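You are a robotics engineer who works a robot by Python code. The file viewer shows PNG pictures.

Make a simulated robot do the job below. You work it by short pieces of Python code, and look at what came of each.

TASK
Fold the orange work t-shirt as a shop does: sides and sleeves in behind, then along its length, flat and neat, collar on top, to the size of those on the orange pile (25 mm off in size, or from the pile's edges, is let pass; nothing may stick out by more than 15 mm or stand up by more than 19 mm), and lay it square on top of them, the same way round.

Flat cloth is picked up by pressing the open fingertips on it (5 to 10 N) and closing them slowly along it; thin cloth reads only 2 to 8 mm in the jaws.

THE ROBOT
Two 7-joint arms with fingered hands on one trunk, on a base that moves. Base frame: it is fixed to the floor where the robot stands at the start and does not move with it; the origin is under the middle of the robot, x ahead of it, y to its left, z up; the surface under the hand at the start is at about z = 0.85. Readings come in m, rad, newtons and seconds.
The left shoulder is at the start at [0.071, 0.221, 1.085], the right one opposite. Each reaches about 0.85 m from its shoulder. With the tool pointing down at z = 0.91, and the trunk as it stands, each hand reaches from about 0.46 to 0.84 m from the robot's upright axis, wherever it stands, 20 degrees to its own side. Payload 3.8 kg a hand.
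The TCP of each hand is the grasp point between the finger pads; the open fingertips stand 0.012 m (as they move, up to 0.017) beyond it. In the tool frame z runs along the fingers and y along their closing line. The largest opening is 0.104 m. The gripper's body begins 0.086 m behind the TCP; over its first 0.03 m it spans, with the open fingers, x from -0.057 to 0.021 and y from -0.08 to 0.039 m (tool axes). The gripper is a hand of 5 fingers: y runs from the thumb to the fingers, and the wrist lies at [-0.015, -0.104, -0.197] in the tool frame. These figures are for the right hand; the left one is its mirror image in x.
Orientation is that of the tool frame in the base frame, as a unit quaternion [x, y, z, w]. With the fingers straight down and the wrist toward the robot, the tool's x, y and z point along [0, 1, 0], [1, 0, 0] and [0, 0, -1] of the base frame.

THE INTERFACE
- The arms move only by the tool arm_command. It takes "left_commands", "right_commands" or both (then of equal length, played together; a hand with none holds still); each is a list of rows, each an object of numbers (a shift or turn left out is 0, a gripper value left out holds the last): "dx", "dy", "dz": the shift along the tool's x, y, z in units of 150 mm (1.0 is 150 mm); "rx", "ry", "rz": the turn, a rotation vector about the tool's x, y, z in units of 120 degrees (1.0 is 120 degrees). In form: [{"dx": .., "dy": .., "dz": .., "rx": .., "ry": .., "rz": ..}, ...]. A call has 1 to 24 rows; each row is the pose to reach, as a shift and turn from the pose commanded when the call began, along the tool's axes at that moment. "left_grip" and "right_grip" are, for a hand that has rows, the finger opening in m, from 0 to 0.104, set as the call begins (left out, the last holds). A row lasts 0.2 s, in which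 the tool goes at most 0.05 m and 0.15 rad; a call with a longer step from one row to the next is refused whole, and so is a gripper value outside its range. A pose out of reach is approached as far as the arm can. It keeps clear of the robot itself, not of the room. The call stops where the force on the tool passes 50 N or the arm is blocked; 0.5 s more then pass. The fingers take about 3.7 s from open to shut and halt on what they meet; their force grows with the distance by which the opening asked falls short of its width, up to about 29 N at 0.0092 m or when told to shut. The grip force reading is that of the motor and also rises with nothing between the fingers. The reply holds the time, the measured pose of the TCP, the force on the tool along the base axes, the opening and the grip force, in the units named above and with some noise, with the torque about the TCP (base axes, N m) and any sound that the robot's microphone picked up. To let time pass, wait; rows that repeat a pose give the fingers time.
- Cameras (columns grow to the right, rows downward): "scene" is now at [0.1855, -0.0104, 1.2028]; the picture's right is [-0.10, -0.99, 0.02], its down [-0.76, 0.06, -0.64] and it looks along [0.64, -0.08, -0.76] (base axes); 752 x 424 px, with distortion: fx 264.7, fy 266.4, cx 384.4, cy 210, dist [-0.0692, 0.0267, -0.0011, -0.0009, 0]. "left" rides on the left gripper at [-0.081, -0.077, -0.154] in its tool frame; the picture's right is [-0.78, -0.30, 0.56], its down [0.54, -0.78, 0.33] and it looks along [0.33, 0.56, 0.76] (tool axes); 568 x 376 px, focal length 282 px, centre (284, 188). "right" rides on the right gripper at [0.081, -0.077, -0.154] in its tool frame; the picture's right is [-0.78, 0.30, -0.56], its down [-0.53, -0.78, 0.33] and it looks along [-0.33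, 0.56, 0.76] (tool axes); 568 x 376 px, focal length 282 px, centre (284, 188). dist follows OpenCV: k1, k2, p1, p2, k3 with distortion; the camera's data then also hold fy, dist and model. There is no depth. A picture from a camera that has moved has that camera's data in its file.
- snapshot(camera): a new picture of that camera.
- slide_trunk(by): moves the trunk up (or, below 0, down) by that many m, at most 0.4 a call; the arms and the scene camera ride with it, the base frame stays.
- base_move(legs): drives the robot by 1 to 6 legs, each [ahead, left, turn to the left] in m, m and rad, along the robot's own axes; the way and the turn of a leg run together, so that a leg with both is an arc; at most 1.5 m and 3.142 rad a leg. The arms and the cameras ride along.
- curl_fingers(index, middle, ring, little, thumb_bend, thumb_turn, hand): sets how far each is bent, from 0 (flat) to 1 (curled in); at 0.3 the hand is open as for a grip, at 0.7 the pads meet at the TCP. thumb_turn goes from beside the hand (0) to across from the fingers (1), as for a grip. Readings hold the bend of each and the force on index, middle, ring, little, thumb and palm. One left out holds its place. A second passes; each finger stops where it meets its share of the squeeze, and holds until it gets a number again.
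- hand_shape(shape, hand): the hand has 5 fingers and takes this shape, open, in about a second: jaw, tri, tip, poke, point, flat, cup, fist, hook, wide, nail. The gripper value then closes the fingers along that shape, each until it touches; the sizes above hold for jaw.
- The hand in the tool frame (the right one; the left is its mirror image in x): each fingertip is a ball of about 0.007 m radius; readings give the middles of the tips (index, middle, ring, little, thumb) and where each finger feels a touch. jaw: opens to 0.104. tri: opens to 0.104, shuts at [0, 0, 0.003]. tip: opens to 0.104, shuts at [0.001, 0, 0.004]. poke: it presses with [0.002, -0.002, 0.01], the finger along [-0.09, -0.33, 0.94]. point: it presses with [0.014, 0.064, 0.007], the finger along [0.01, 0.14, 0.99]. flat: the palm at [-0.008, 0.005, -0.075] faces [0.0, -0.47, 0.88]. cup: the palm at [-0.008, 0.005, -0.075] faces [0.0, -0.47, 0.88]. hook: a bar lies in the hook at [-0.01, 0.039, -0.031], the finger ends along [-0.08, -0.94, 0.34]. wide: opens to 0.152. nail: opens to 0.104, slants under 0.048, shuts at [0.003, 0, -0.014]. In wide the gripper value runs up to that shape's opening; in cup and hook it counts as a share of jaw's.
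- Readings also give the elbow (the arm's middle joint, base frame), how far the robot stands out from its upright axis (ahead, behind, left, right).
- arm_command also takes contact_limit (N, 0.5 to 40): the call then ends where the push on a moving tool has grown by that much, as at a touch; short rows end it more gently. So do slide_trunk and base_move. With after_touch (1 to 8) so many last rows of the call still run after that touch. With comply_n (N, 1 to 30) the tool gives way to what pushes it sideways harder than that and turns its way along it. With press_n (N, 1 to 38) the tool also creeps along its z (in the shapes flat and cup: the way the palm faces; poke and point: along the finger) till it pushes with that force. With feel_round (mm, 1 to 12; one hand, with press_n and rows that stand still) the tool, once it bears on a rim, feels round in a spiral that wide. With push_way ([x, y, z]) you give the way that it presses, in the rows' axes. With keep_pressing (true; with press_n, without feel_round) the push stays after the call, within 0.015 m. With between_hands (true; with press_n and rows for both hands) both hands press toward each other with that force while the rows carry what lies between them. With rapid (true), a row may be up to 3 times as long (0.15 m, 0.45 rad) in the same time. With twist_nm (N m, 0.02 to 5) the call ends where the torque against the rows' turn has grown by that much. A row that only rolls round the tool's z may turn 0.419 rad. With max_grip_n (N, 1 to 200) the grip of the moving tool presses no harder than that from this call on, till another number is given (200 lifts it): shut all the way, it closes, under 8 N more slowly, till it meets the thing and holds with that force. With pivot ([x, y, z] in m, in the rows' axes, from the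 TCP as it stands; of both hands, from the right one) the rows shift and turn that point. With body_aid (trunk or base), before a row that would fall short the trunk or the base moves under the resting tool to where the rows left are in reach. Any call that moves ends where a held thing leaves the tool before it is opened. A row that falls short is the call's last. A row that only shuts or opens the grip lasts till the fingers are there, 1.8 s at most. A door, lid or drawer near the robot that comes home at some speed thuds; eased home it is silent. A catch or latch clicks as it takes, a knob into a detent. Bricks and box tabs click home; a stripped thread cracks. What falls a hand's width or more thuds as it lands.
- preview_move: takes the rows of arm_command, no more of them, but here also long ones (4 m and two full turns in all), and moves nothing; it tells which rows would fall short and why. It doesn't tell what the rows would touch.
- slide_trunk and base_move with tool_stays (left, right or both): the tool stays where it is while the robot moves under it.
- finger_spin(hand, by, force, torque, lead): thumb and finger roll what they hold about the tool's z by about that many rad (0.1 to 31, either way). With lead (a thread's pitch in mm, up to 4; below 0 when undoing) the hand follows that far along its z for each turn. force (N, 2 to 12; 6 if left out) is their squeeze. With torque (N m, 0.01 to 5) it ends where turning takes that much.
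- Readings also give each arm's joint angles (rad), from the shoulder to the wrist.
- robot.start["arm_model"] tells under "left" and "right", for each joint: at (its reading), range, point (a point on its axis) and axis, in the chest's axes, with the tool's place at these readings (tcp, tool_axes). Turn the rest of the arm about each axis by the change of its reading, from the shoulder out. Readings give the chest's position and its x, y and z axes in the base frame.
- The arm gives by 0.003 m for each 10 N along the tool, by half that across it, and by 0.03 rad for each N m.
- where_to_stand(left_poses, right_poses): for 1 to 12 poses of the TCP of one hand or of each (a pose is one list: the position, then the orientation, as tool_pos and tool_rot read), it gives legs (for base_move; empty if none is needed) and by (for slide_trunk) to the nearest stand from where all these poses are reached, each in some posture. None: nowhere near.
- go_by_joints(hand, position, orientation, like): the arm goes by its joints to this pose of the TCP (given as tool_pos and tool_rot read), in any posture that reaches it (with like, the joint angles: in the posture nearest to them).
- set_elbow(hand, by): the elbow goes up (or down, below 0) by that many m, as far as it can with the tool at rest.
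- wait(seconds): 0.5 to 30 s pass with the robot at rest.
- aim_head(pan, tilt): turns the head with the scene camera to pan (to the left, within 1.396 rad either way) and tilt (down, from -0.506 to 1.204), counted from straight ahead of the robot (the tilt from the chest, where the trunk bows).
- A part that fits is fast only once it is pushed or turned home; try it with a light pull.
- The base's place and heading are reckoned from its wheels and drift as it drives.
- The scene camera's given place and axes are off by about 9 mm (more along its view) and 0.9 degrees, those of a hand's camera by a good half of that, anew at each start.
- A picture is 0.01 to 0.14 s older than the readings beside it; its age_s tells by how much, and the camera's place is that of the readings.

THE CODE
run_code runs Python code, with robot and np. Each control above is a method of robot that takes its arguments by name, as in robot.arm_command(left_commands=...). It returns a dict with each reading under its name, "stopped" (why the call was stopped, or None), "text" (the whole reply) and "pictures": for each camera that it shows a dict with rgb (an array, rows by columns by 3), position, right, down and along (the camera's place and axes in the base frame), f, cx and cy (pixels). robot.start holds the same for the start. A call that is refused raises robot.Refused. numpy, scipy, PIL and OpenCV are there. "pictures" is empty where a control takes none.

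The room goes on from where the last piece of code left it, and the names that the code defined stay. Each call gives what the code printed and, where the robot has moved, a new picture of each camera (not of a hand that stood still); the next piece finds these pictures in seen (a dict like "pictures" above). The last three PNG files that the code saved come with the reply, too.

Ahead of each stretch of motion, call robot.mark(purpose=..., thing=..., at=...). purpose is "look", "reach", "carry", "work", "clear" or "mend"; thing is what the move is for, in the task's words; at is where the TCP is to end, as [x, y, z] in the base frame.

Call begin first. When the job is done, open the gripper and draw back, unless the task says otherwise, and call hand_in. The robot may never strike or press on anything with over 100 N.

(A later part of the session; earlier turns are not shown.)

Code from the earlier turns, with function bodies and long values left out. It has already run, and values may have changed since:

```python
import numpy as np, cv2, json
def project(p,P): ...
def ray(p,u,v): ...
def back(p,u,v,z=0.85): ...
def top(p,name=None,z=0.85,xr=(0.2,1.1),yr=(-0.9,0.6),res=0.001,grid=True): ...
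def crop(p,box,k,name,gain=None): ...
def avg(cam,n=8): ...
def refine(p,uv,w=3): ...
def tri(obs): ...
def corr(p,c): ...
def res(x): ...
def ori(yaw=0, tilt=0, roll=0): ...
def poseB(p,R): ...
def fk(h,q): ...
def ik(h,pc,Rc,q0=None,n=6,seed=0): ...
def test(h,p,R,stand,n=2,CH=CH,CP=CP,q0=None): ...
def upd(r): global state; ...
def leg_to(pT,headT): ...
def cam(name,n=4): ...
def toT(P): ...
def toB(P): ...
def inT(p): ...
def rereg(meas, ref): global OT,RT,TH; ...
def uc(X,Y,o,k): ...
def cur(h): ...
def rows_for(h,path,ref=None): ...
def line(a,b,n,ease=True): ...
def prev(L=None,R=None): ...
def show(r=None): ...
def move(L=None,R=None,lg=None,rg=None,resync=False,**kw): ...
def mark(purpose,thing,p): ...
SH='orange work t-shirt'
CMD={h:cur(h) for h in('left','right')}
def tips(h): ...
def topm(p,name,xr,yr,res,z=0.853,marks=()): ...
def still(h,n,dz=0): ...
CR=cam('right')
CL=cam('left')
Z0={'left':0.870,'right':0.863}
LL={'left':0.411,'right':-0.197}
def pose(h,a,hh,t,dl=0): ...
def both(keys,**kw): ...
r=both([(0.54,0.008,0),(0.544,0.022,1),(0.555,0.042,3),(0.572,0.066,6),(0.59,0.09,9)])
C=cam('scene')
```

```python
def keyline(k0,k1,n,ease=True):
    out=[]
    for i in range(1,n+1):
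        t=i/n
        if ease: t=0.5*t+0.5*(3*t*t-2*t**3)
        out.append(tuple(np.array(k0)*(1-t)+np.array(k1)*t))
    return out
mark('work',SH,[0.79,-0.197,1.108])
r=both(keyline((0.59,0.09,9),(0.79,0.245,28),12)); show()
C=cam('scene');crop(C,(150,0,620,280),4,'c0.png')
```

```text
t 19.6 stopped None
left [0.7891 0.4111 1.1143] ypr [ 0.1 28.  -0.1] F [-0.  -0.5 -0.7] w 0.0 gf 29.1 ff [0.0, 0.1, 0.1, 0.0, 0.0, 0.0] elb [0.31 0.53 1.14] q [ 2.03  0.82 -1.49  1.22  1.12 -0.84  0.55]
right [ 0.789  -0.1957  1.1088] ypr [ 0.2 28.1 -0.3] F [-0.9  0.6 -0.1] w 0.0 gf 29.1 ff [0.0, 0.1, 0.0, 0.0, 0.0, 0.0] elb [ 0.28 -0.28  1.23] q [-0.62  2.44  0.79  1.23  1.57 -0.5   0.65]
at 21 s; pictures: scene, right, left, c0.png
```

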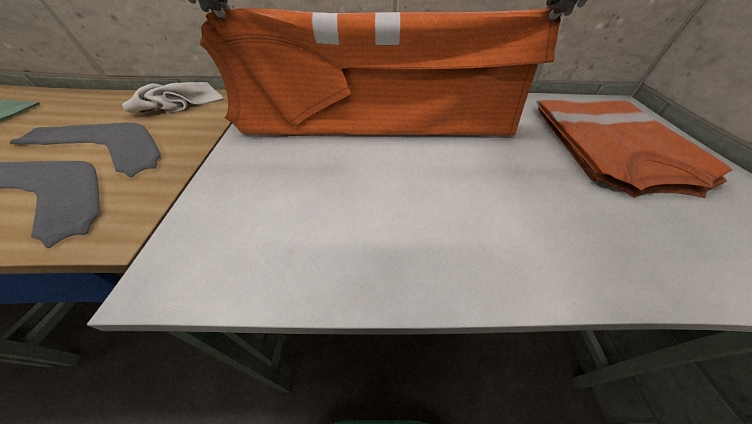

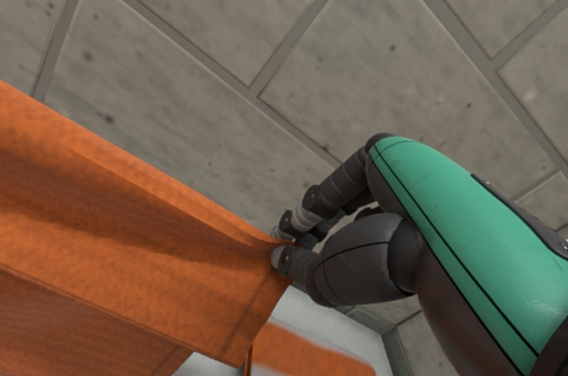

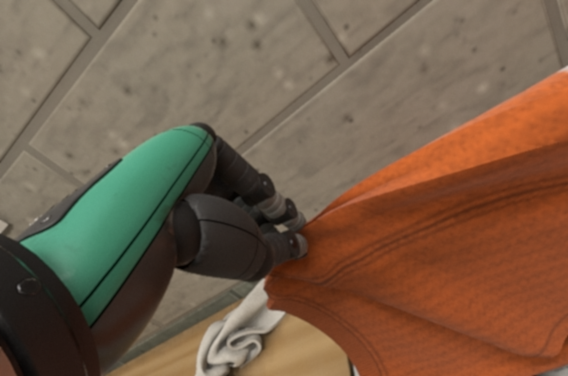

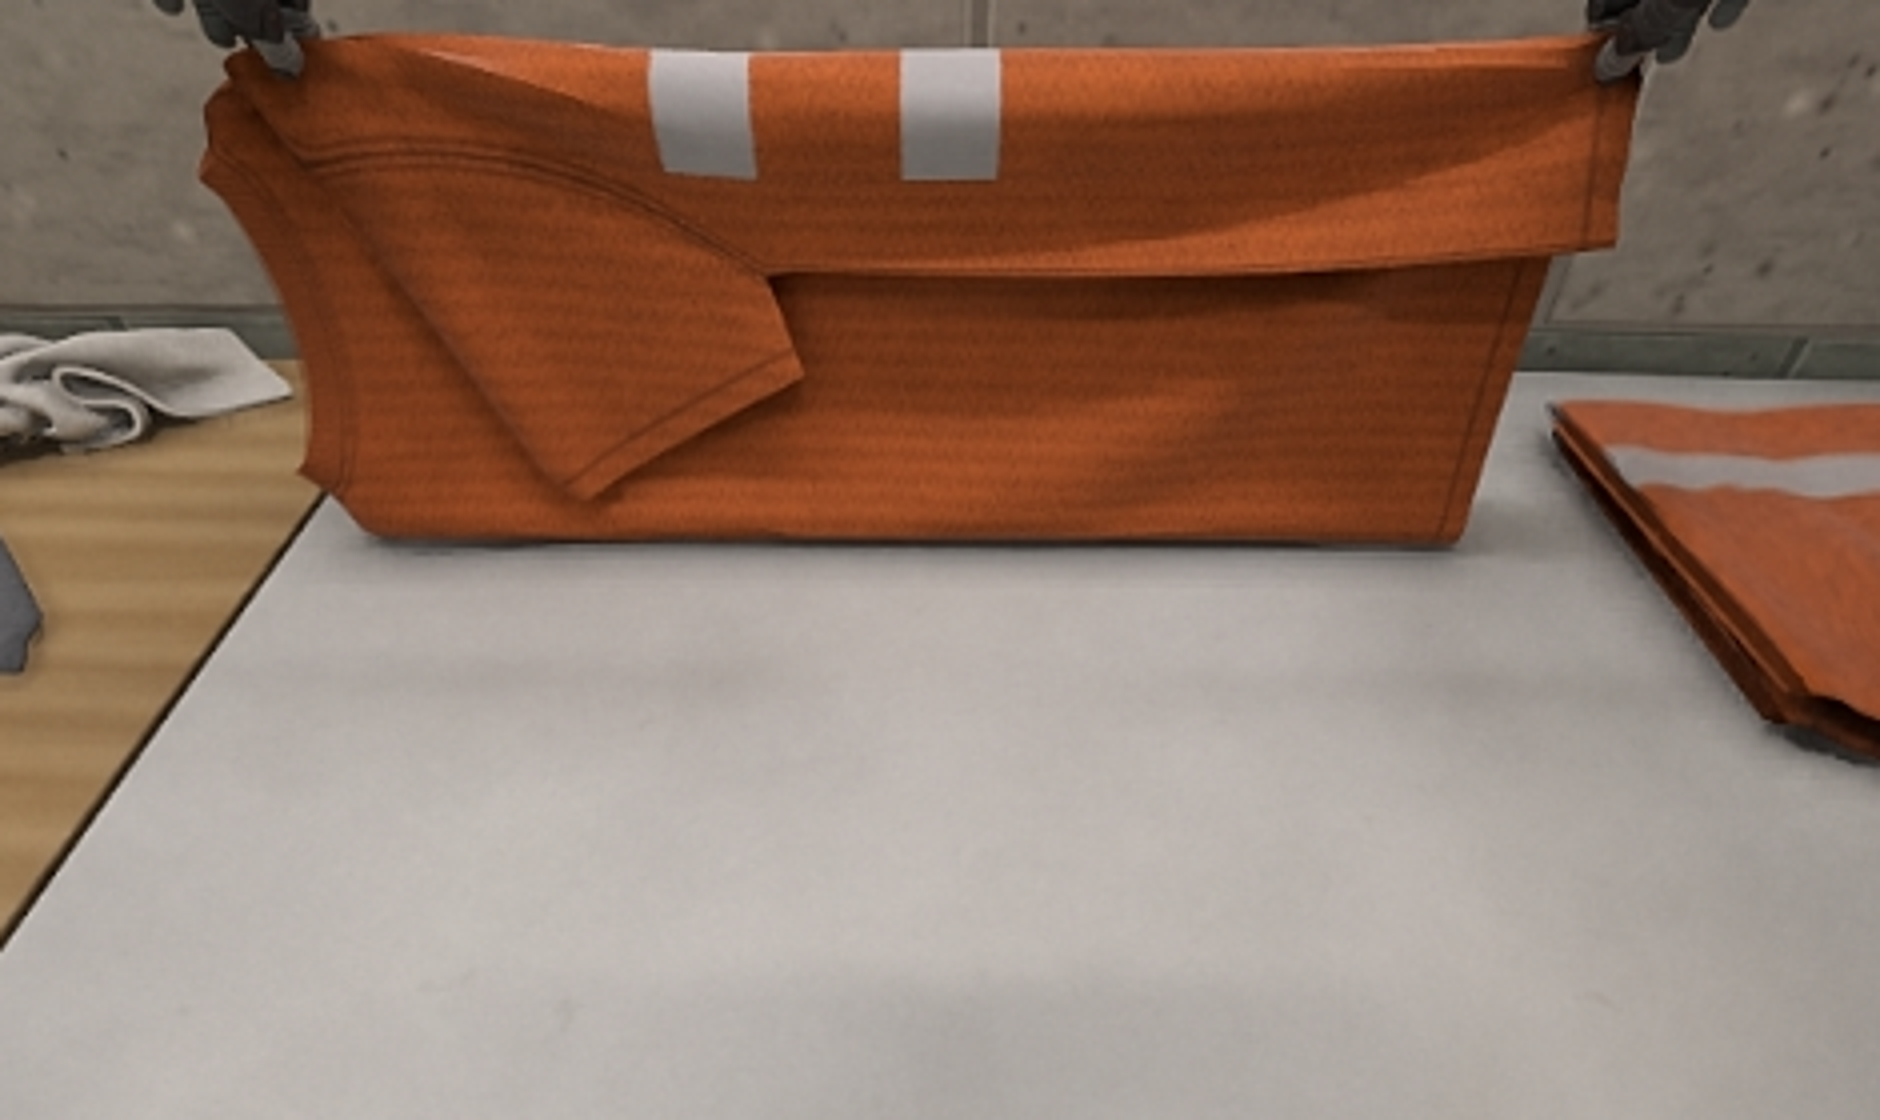

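```python
mark('work',SH,[0.655,-0.197,0.985])
r=both(keyline((0.79,0.245,28),(0.655,0.122,29),10)); show()
C=cam('scene');crop(C,(150,0,620,280),4,'c0.png')
```

```text
t 23.2 stopped None
left [0.6546 0.4109 0.9916] ypr [-0.3 29.   0.3] F [ 0.1 -0.7 -0.9] w 0.0 gf 28.5 ff [0.0, 0.0, 0.0, 0.0, 0.1, 0.0] elb [0.19 0.61 1.09] q [ 1.85  1.32 -1.56  2.    0.71 -0.82  1.03]
right [ 0.6544 -0.1966  0.9853] ypr [-0.  29.4 -0.3] F [-0.5  0.2  0.4] w 0.0 gf 28.6 ff [0.0, 0.0, 0.1, 0.0, 0.0, 0.1] elb [ 0.19 -0.38  1.16] q [-0.52  1.91  0.69  1.99  0.66 -0.65  1.29]
at 25 s; pictures: scene, right, left, c0.png
```

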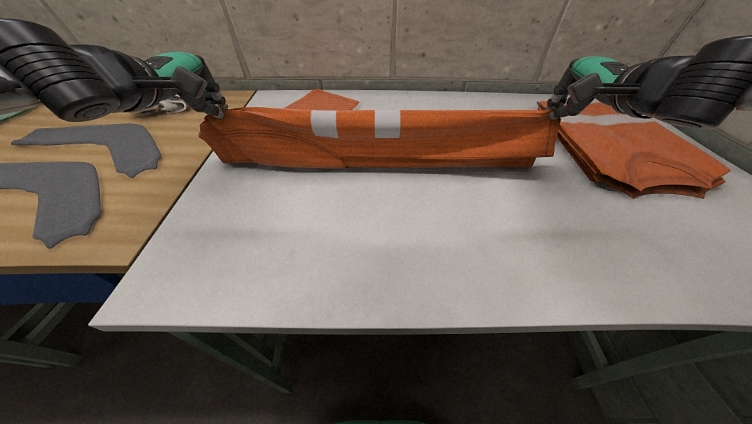

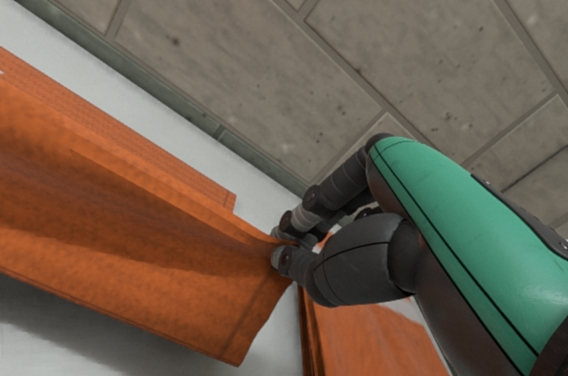

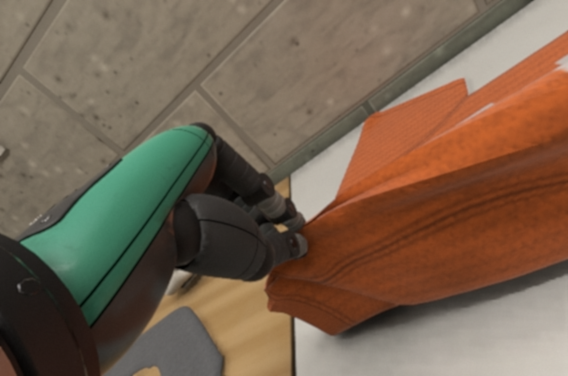

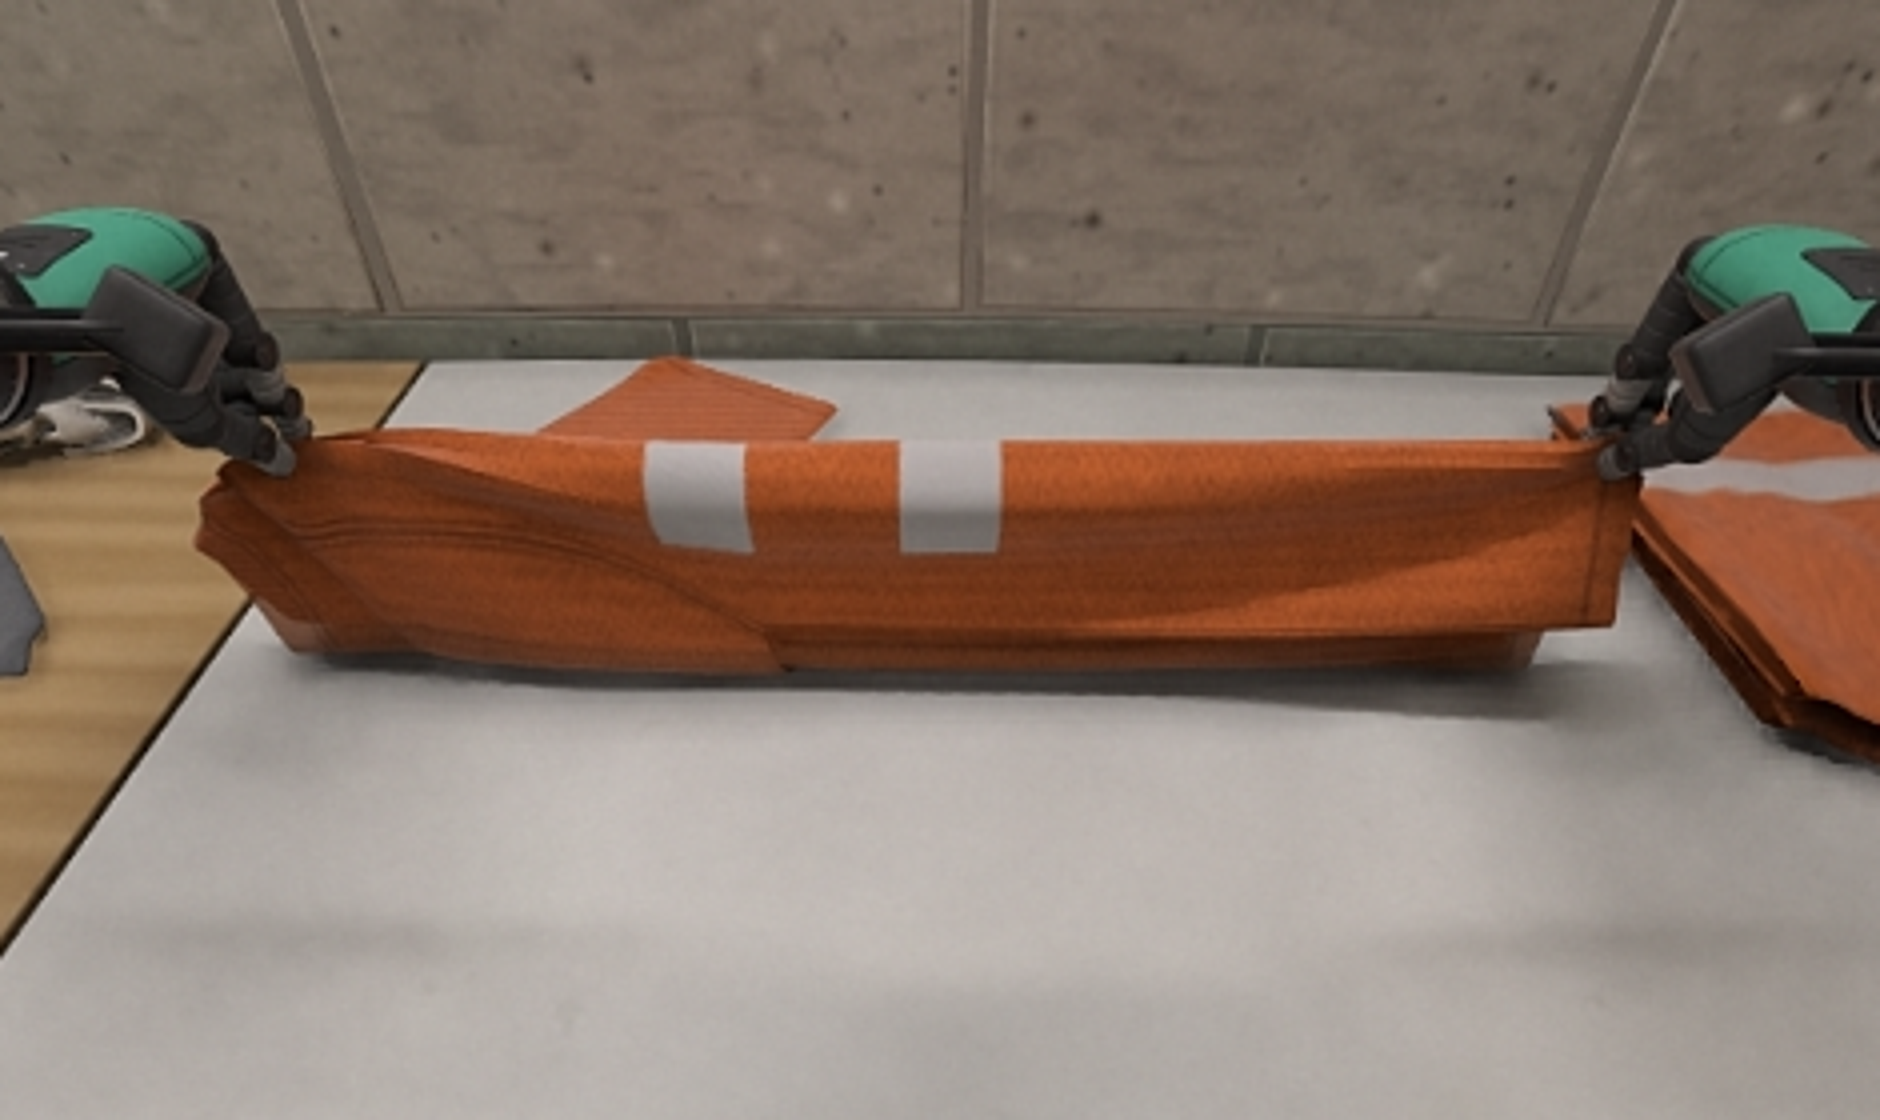

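```python
mark('work',SH,[0.505,-0.197,0.875])
keys=[(0.648,0.116,29),(0.636,0.105,29),(0.621,0.092,29),(0.605,0.078,29),(0.589,0.064,29),(0.573,0.051,29),(0.557,0.039,29),(0.541,0.028,29),(0.526,0.02,29),(0.513,0.014,29),(0.505,0.012,29)]
r=both(keys); show()
C=cam('scene');crop(C,(150,60,620,340),4,'c0.png'); top(C,'t0.png',z=0.855,xr=(0.3,1.1),yr=(-0.4,0.6),res=0.0007)
```

```text
t 27.4 stopped None
left [0.5044 0.4115 0.8821] ypr [ 0.  28.9  0.2] F [ 0.2 -0.7  0.1] w 0.0 gf 29.5 ff [0.0, 0.0, 0.0, 0.0, 0.0, 0.1] elb [0.07 0.63 1.08] q [ 1.67  1.75 -1.79  2.49  0.13 -0.75  1.44]
right [ 0.5052 -0.1974  0.8755] ypr [ 0.  29.2 -0.1] F [-0.1  0.5  0.7] w 0.0 gf 29.4 ff [0.1, 0.1, 0.1, 0.1, 0.0, 0.0] elb [ 0.04 -0.39  1.01] q [-0.68  1.21  0.62  2.47  0.24 -0.75  1.1 ]
at 29 s; pictures: scene, right, left, c0.png, t0.png
```

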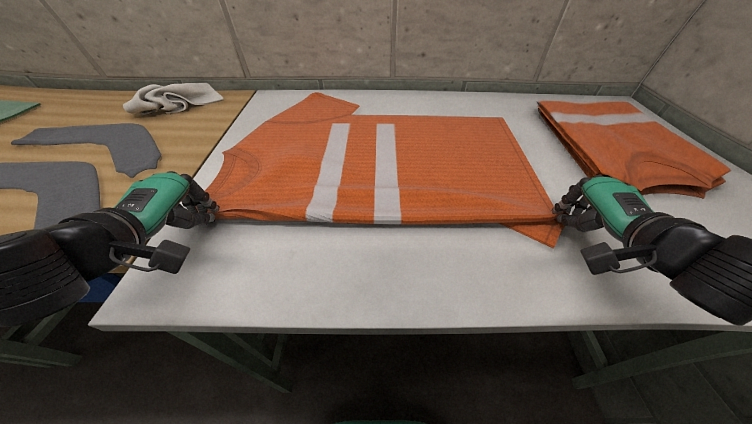

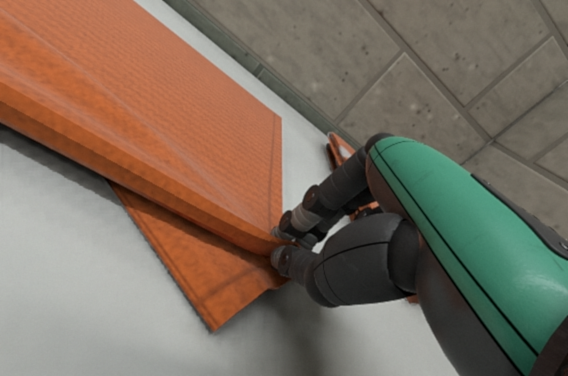

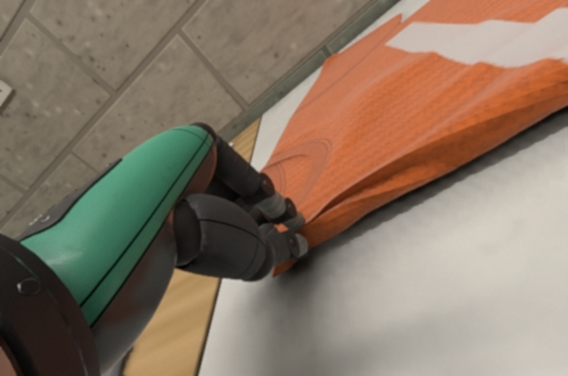

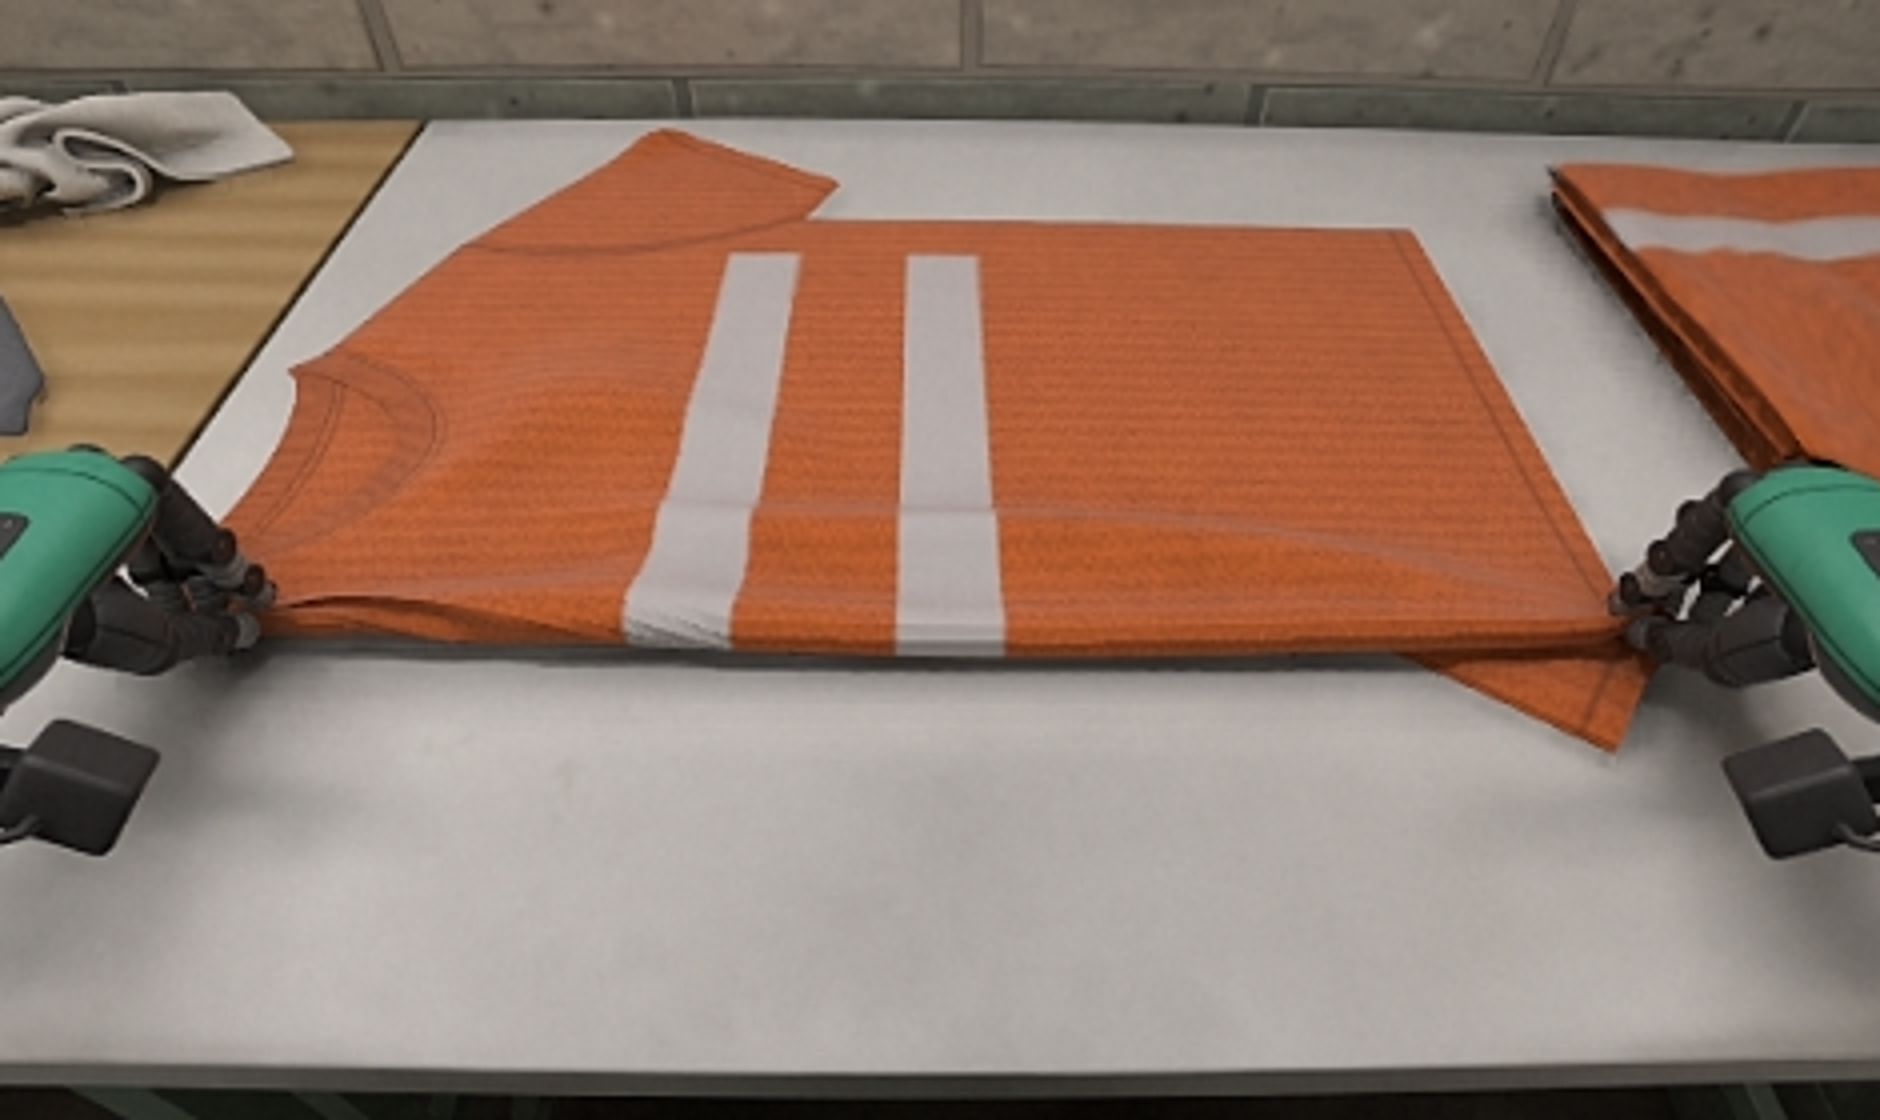

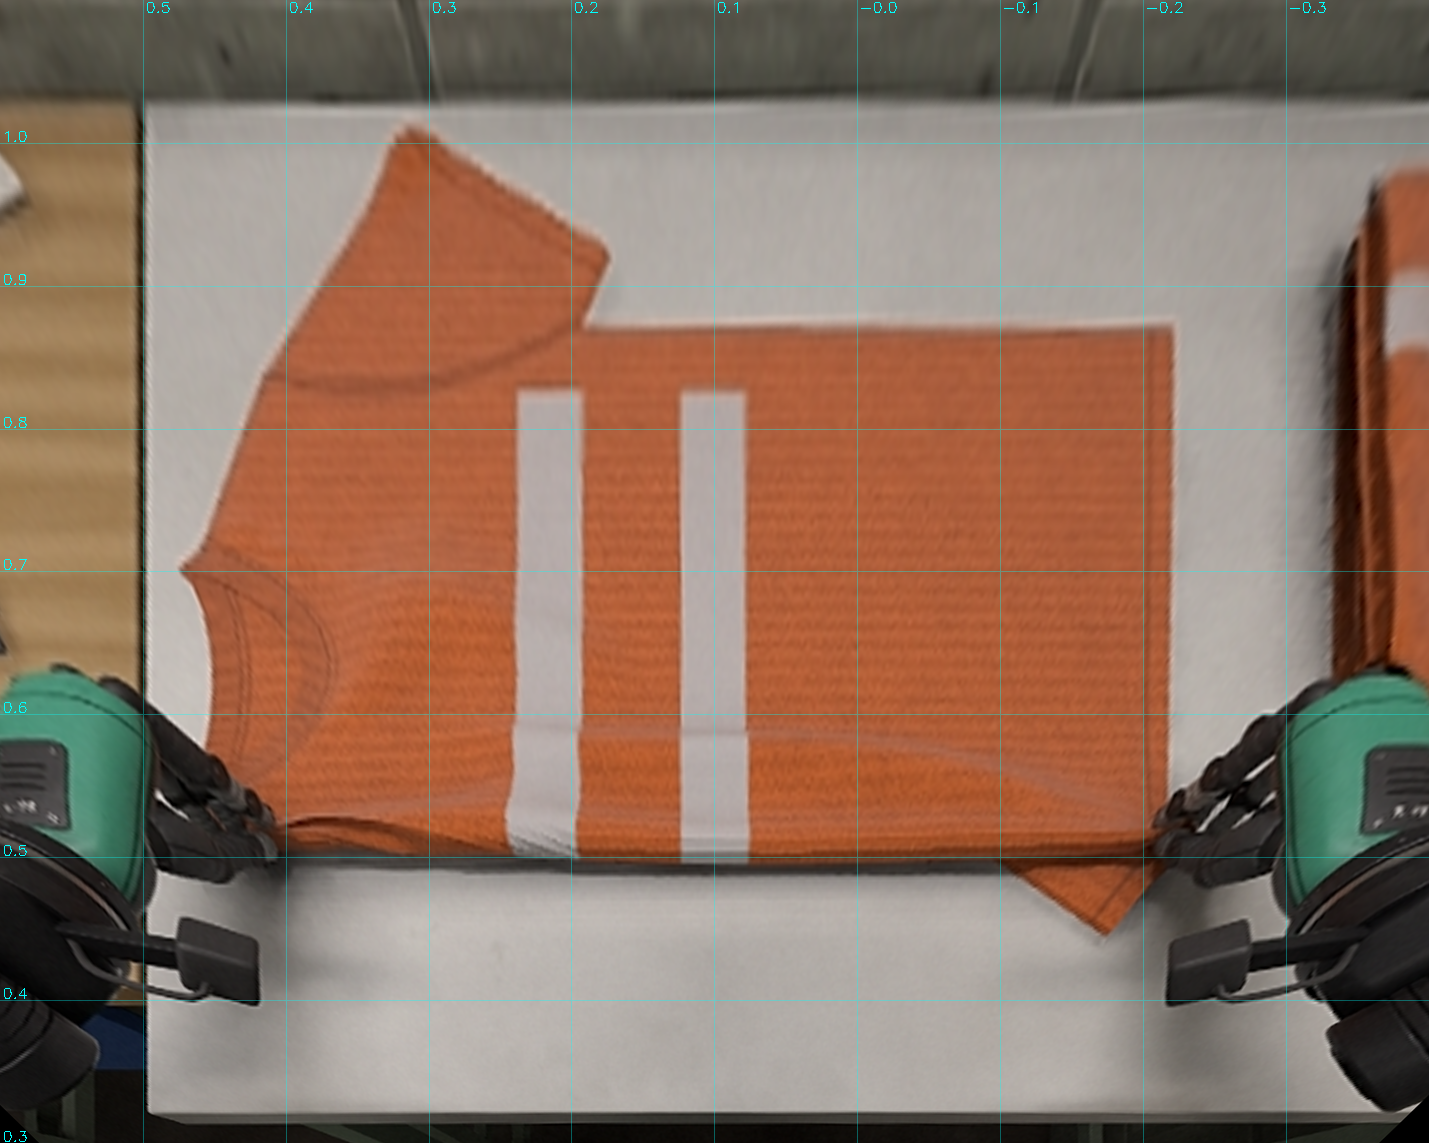

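```python
CR=cam('right');CL=cam('left')
def cam_at(Cn,h,p,R):
    p0,R0_=cur(h); M=R*R0_.inv(); q=dict(Cn); q['position']=np.array(p)+M.apply(Cn['position']-p0)
    for k in('right','down','along'): q[k]=M.apply(Cn[k])
    return q
for tcp,t,ur,us in[((0.5907,-0.1977,0.9485),8.6,(240,340),(562.5,191)),((0.789,-0.1957,1.1088),28.1,(241,367),(554,61)),((0.6544,-0.1966,0.9853),29.4,(238,366),(554,156)),(cur('right')[0],29.2,(213,333),(554,247.5))]:
    P=tri([(cam_at(CR,'right',tcp,ori(0,t)),ur),(C,us)]); d=P-tcp; print(P.round(3),d.round(3),np.linalg.norm(d).round(3))
crop(CR,(60,130,360,360),5,'c0.png'); crop(CL,(230,100,568,320),5,'c1.png')
```

```text
[ 0.543 -0.22   0.89 ] [-0.048 -0.022 -0.058] 0.078
[ 0.744 -0.22   1.041] [-0.045 -0.025 -0.068] 0.085
[ 0.61  -0.218  0.918] [-0.044 -0.022 -0.067] 0.084
[ 0.444 -0.174  0.857] [-0.062  0.023 -0.019] 0.068
at 36 s; pictures: c0.png, c1.png
```

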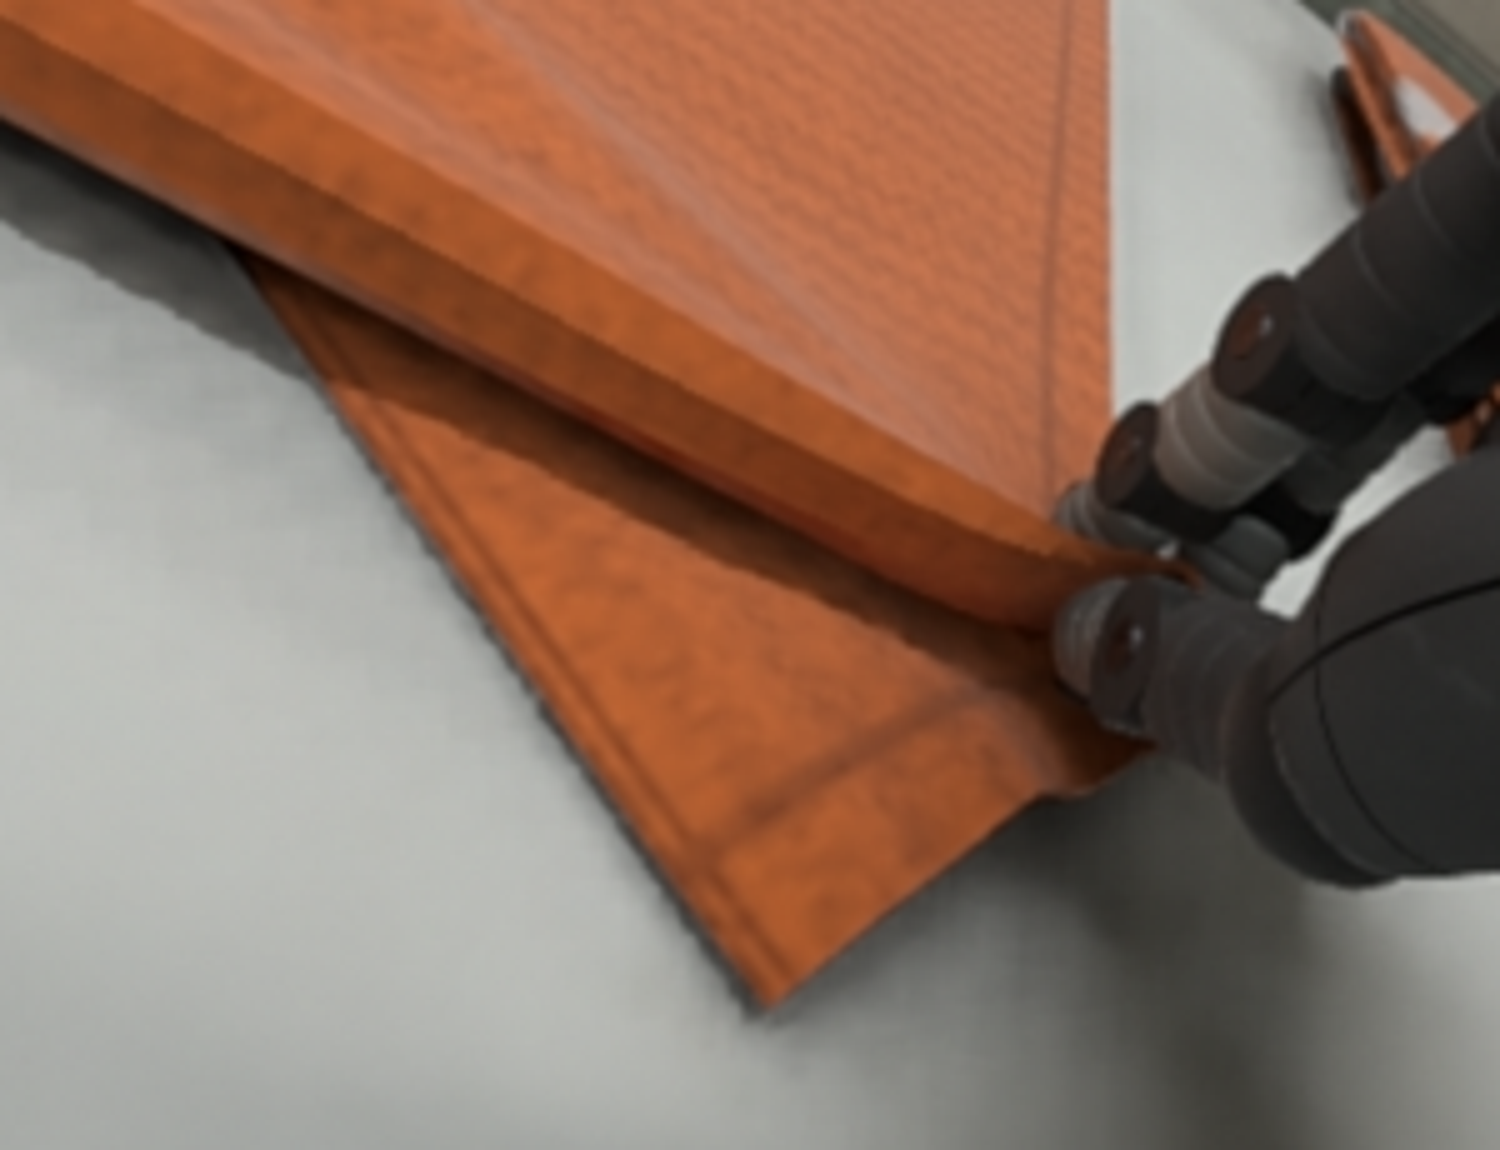

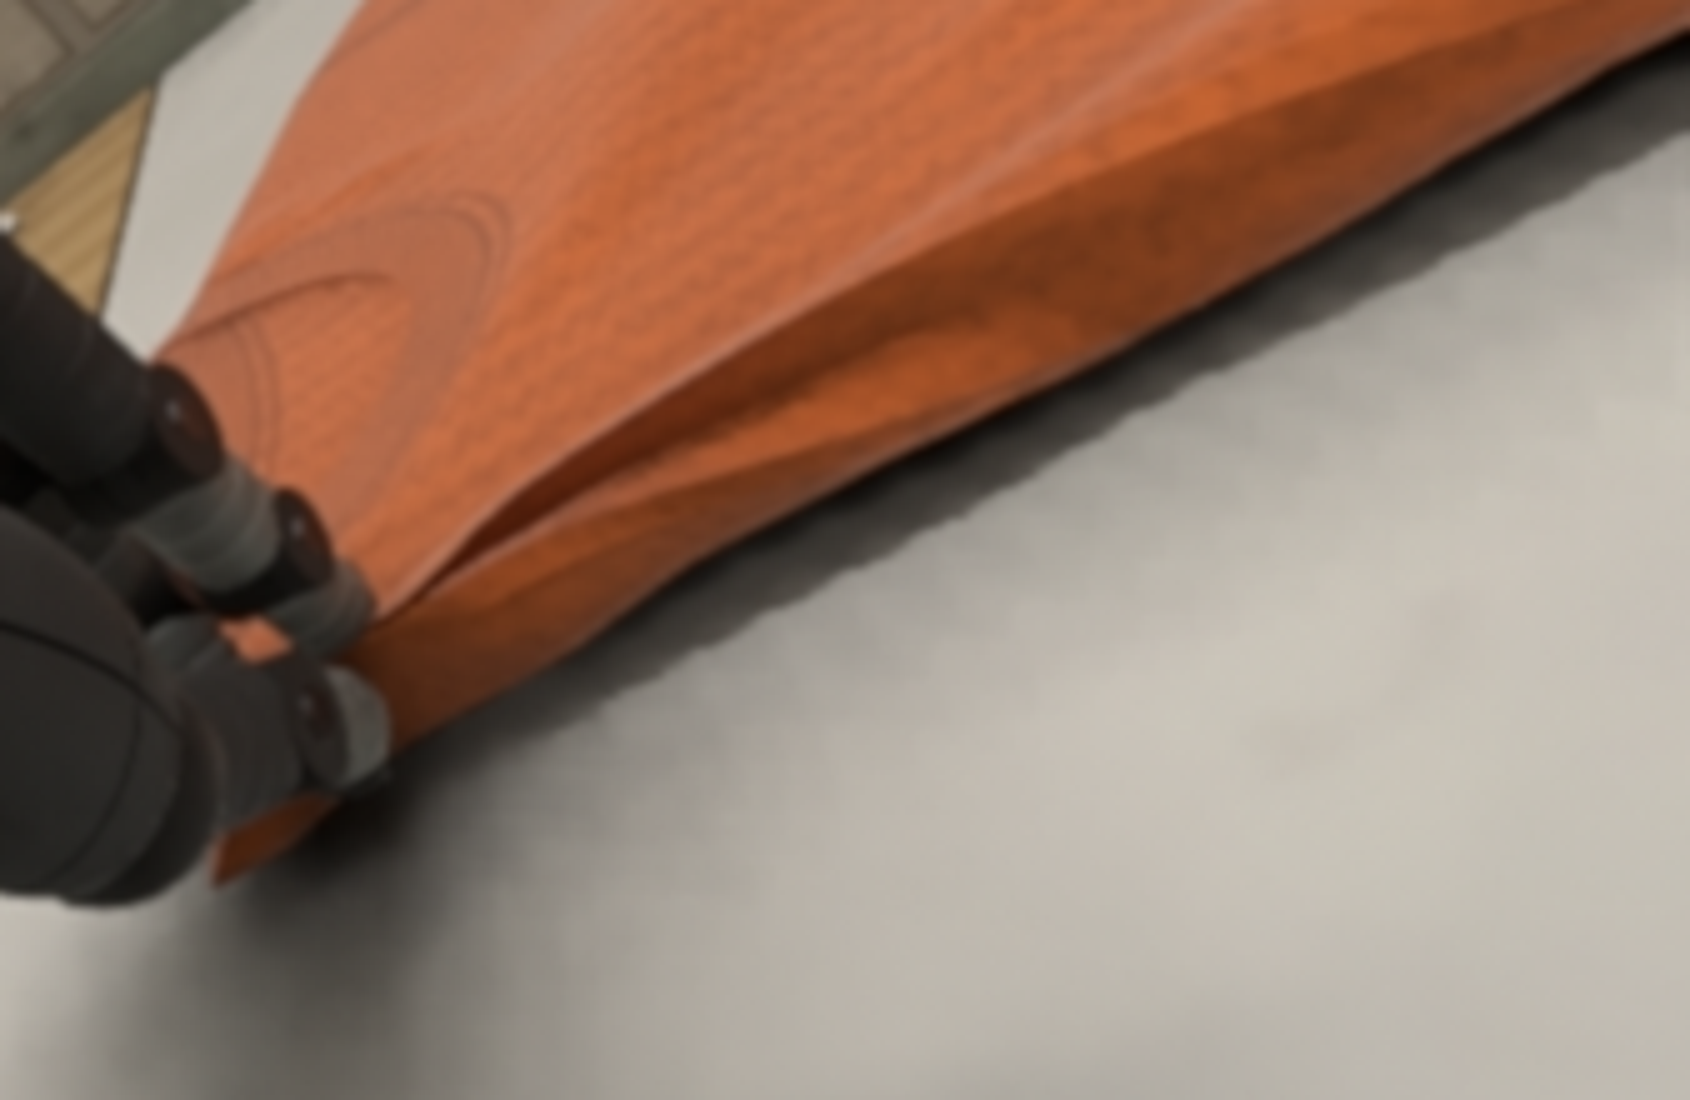

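```python
def rpath(h,keys):
    # keeps the distance to the other hand
    o='left' if h=='right' else 'right'; out=[]
    for k in keys:
        p,R=pose(h,*k[:3]); d=p-CMD[o][0]-[0,0,Z0[h]-Z0[o]]; D=LL['left']-LL['right']
        p[1]=CMD[o][0][1]+np.sign(d[1])*np.sqrt(D*D-d[0]**2-d[2]**2); out.append((p,R))
    return out
P=rpath('right',keyline((0.505,0.012,29),(0.56,0.07,52),7)); print(prev(R=P))
mark('mend',SH,P[-1][0])
r=move(R=P); show()
C=cam('scene');CR=cam('right');crop(C,(300,80,640,280),5,'c0.png')
```

```text
every row is in reach
right fingertips at the last pose, as now bent (base frame): [[0.464, -0.373, 0.934], [0.456, -0.388, 0.934], [0.446, -0.402, 0.932], [0.432, -0.414, 0.943], [0.453, -0.376, 0.925]]
t 41.7 stopped None
left [0.5042 0.4114 0.8818] ypr [ 0.  28.9  0.2] F [ 0.3 -0.7 -0.2] w 0.0 gf 28.9 ff [0.1, 0.0, 0.0, 0.0, 0.0, 0.0] elb [0.07 0.63 1.08] q [ 1.67  1.76 -1.79  2.49  0.13 -0.75  1.43]
right [ 0.5599 -0.1915  0.9335] ypr [ 0.3 52.  -0.4] F [-1.6 -0.1  0.2] w 0.0 gf 29.4 ff [0.1, 0.1, 0.0, 0.0, 0.1, 0.0] elb [ 0.06 -0.37  0.96] q [-0.31  1.11  0.24  2.38 -0.37 -0.62  1.42]
at 42 s; pictures: scene, right, c0.png
```

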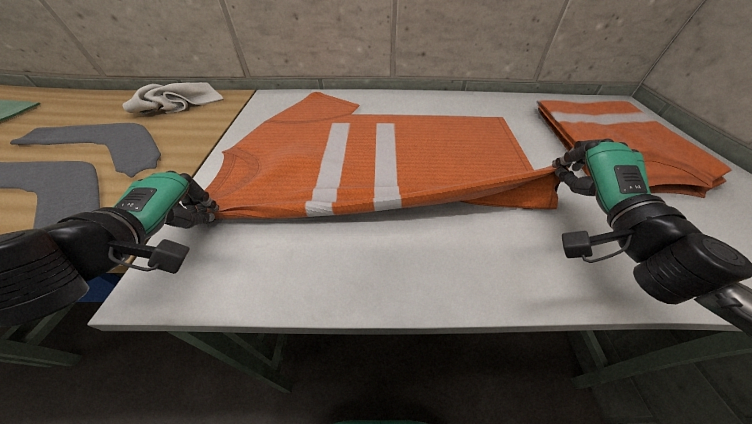

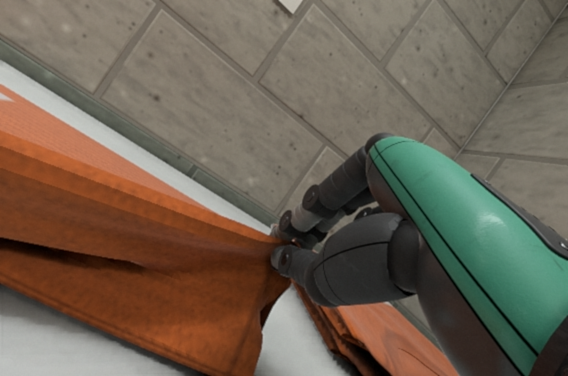

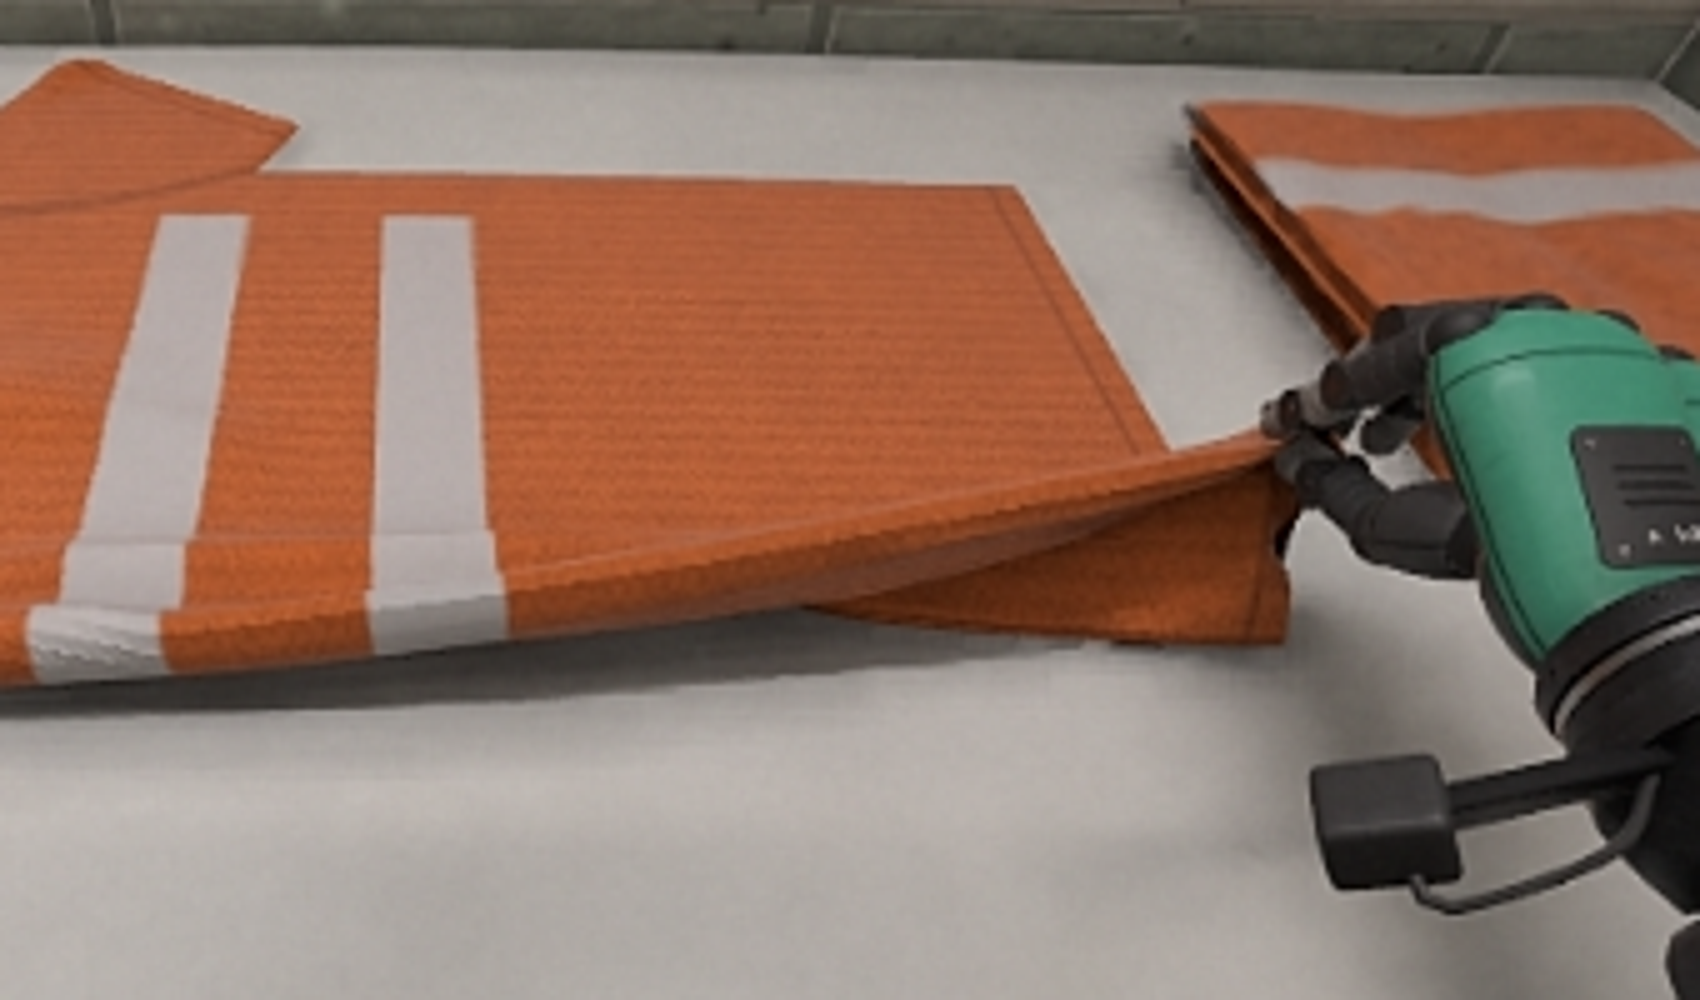

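```python
P=tri([(CR,(251,380)),(C,uc(1285,643,(300,80),5))]); d=P-cur('right')[0]; print(P.round(3),d.round(3),np.linalg.norm(d).round(3))
for X,Y in[(1285,643),(1115,640),(950,630),(805,607)]: print(back(C,*uc(X,Y,(300,80),5),z=0.852).round(3))
crop(CR,(0,150,360,376),5,'c0.png')
```

```text
[ 0.525 -0.212  0.864] [-0.035 -0.02  -0.07 ] 0.081
[ 0.535 -0.222  0.852]
[ 0.537 -0.155  0.852]
[ 0.541 -0.093  0.852]
[ 0.553 -0.04   0.852]
at 42 s; pictures: c0.png
```

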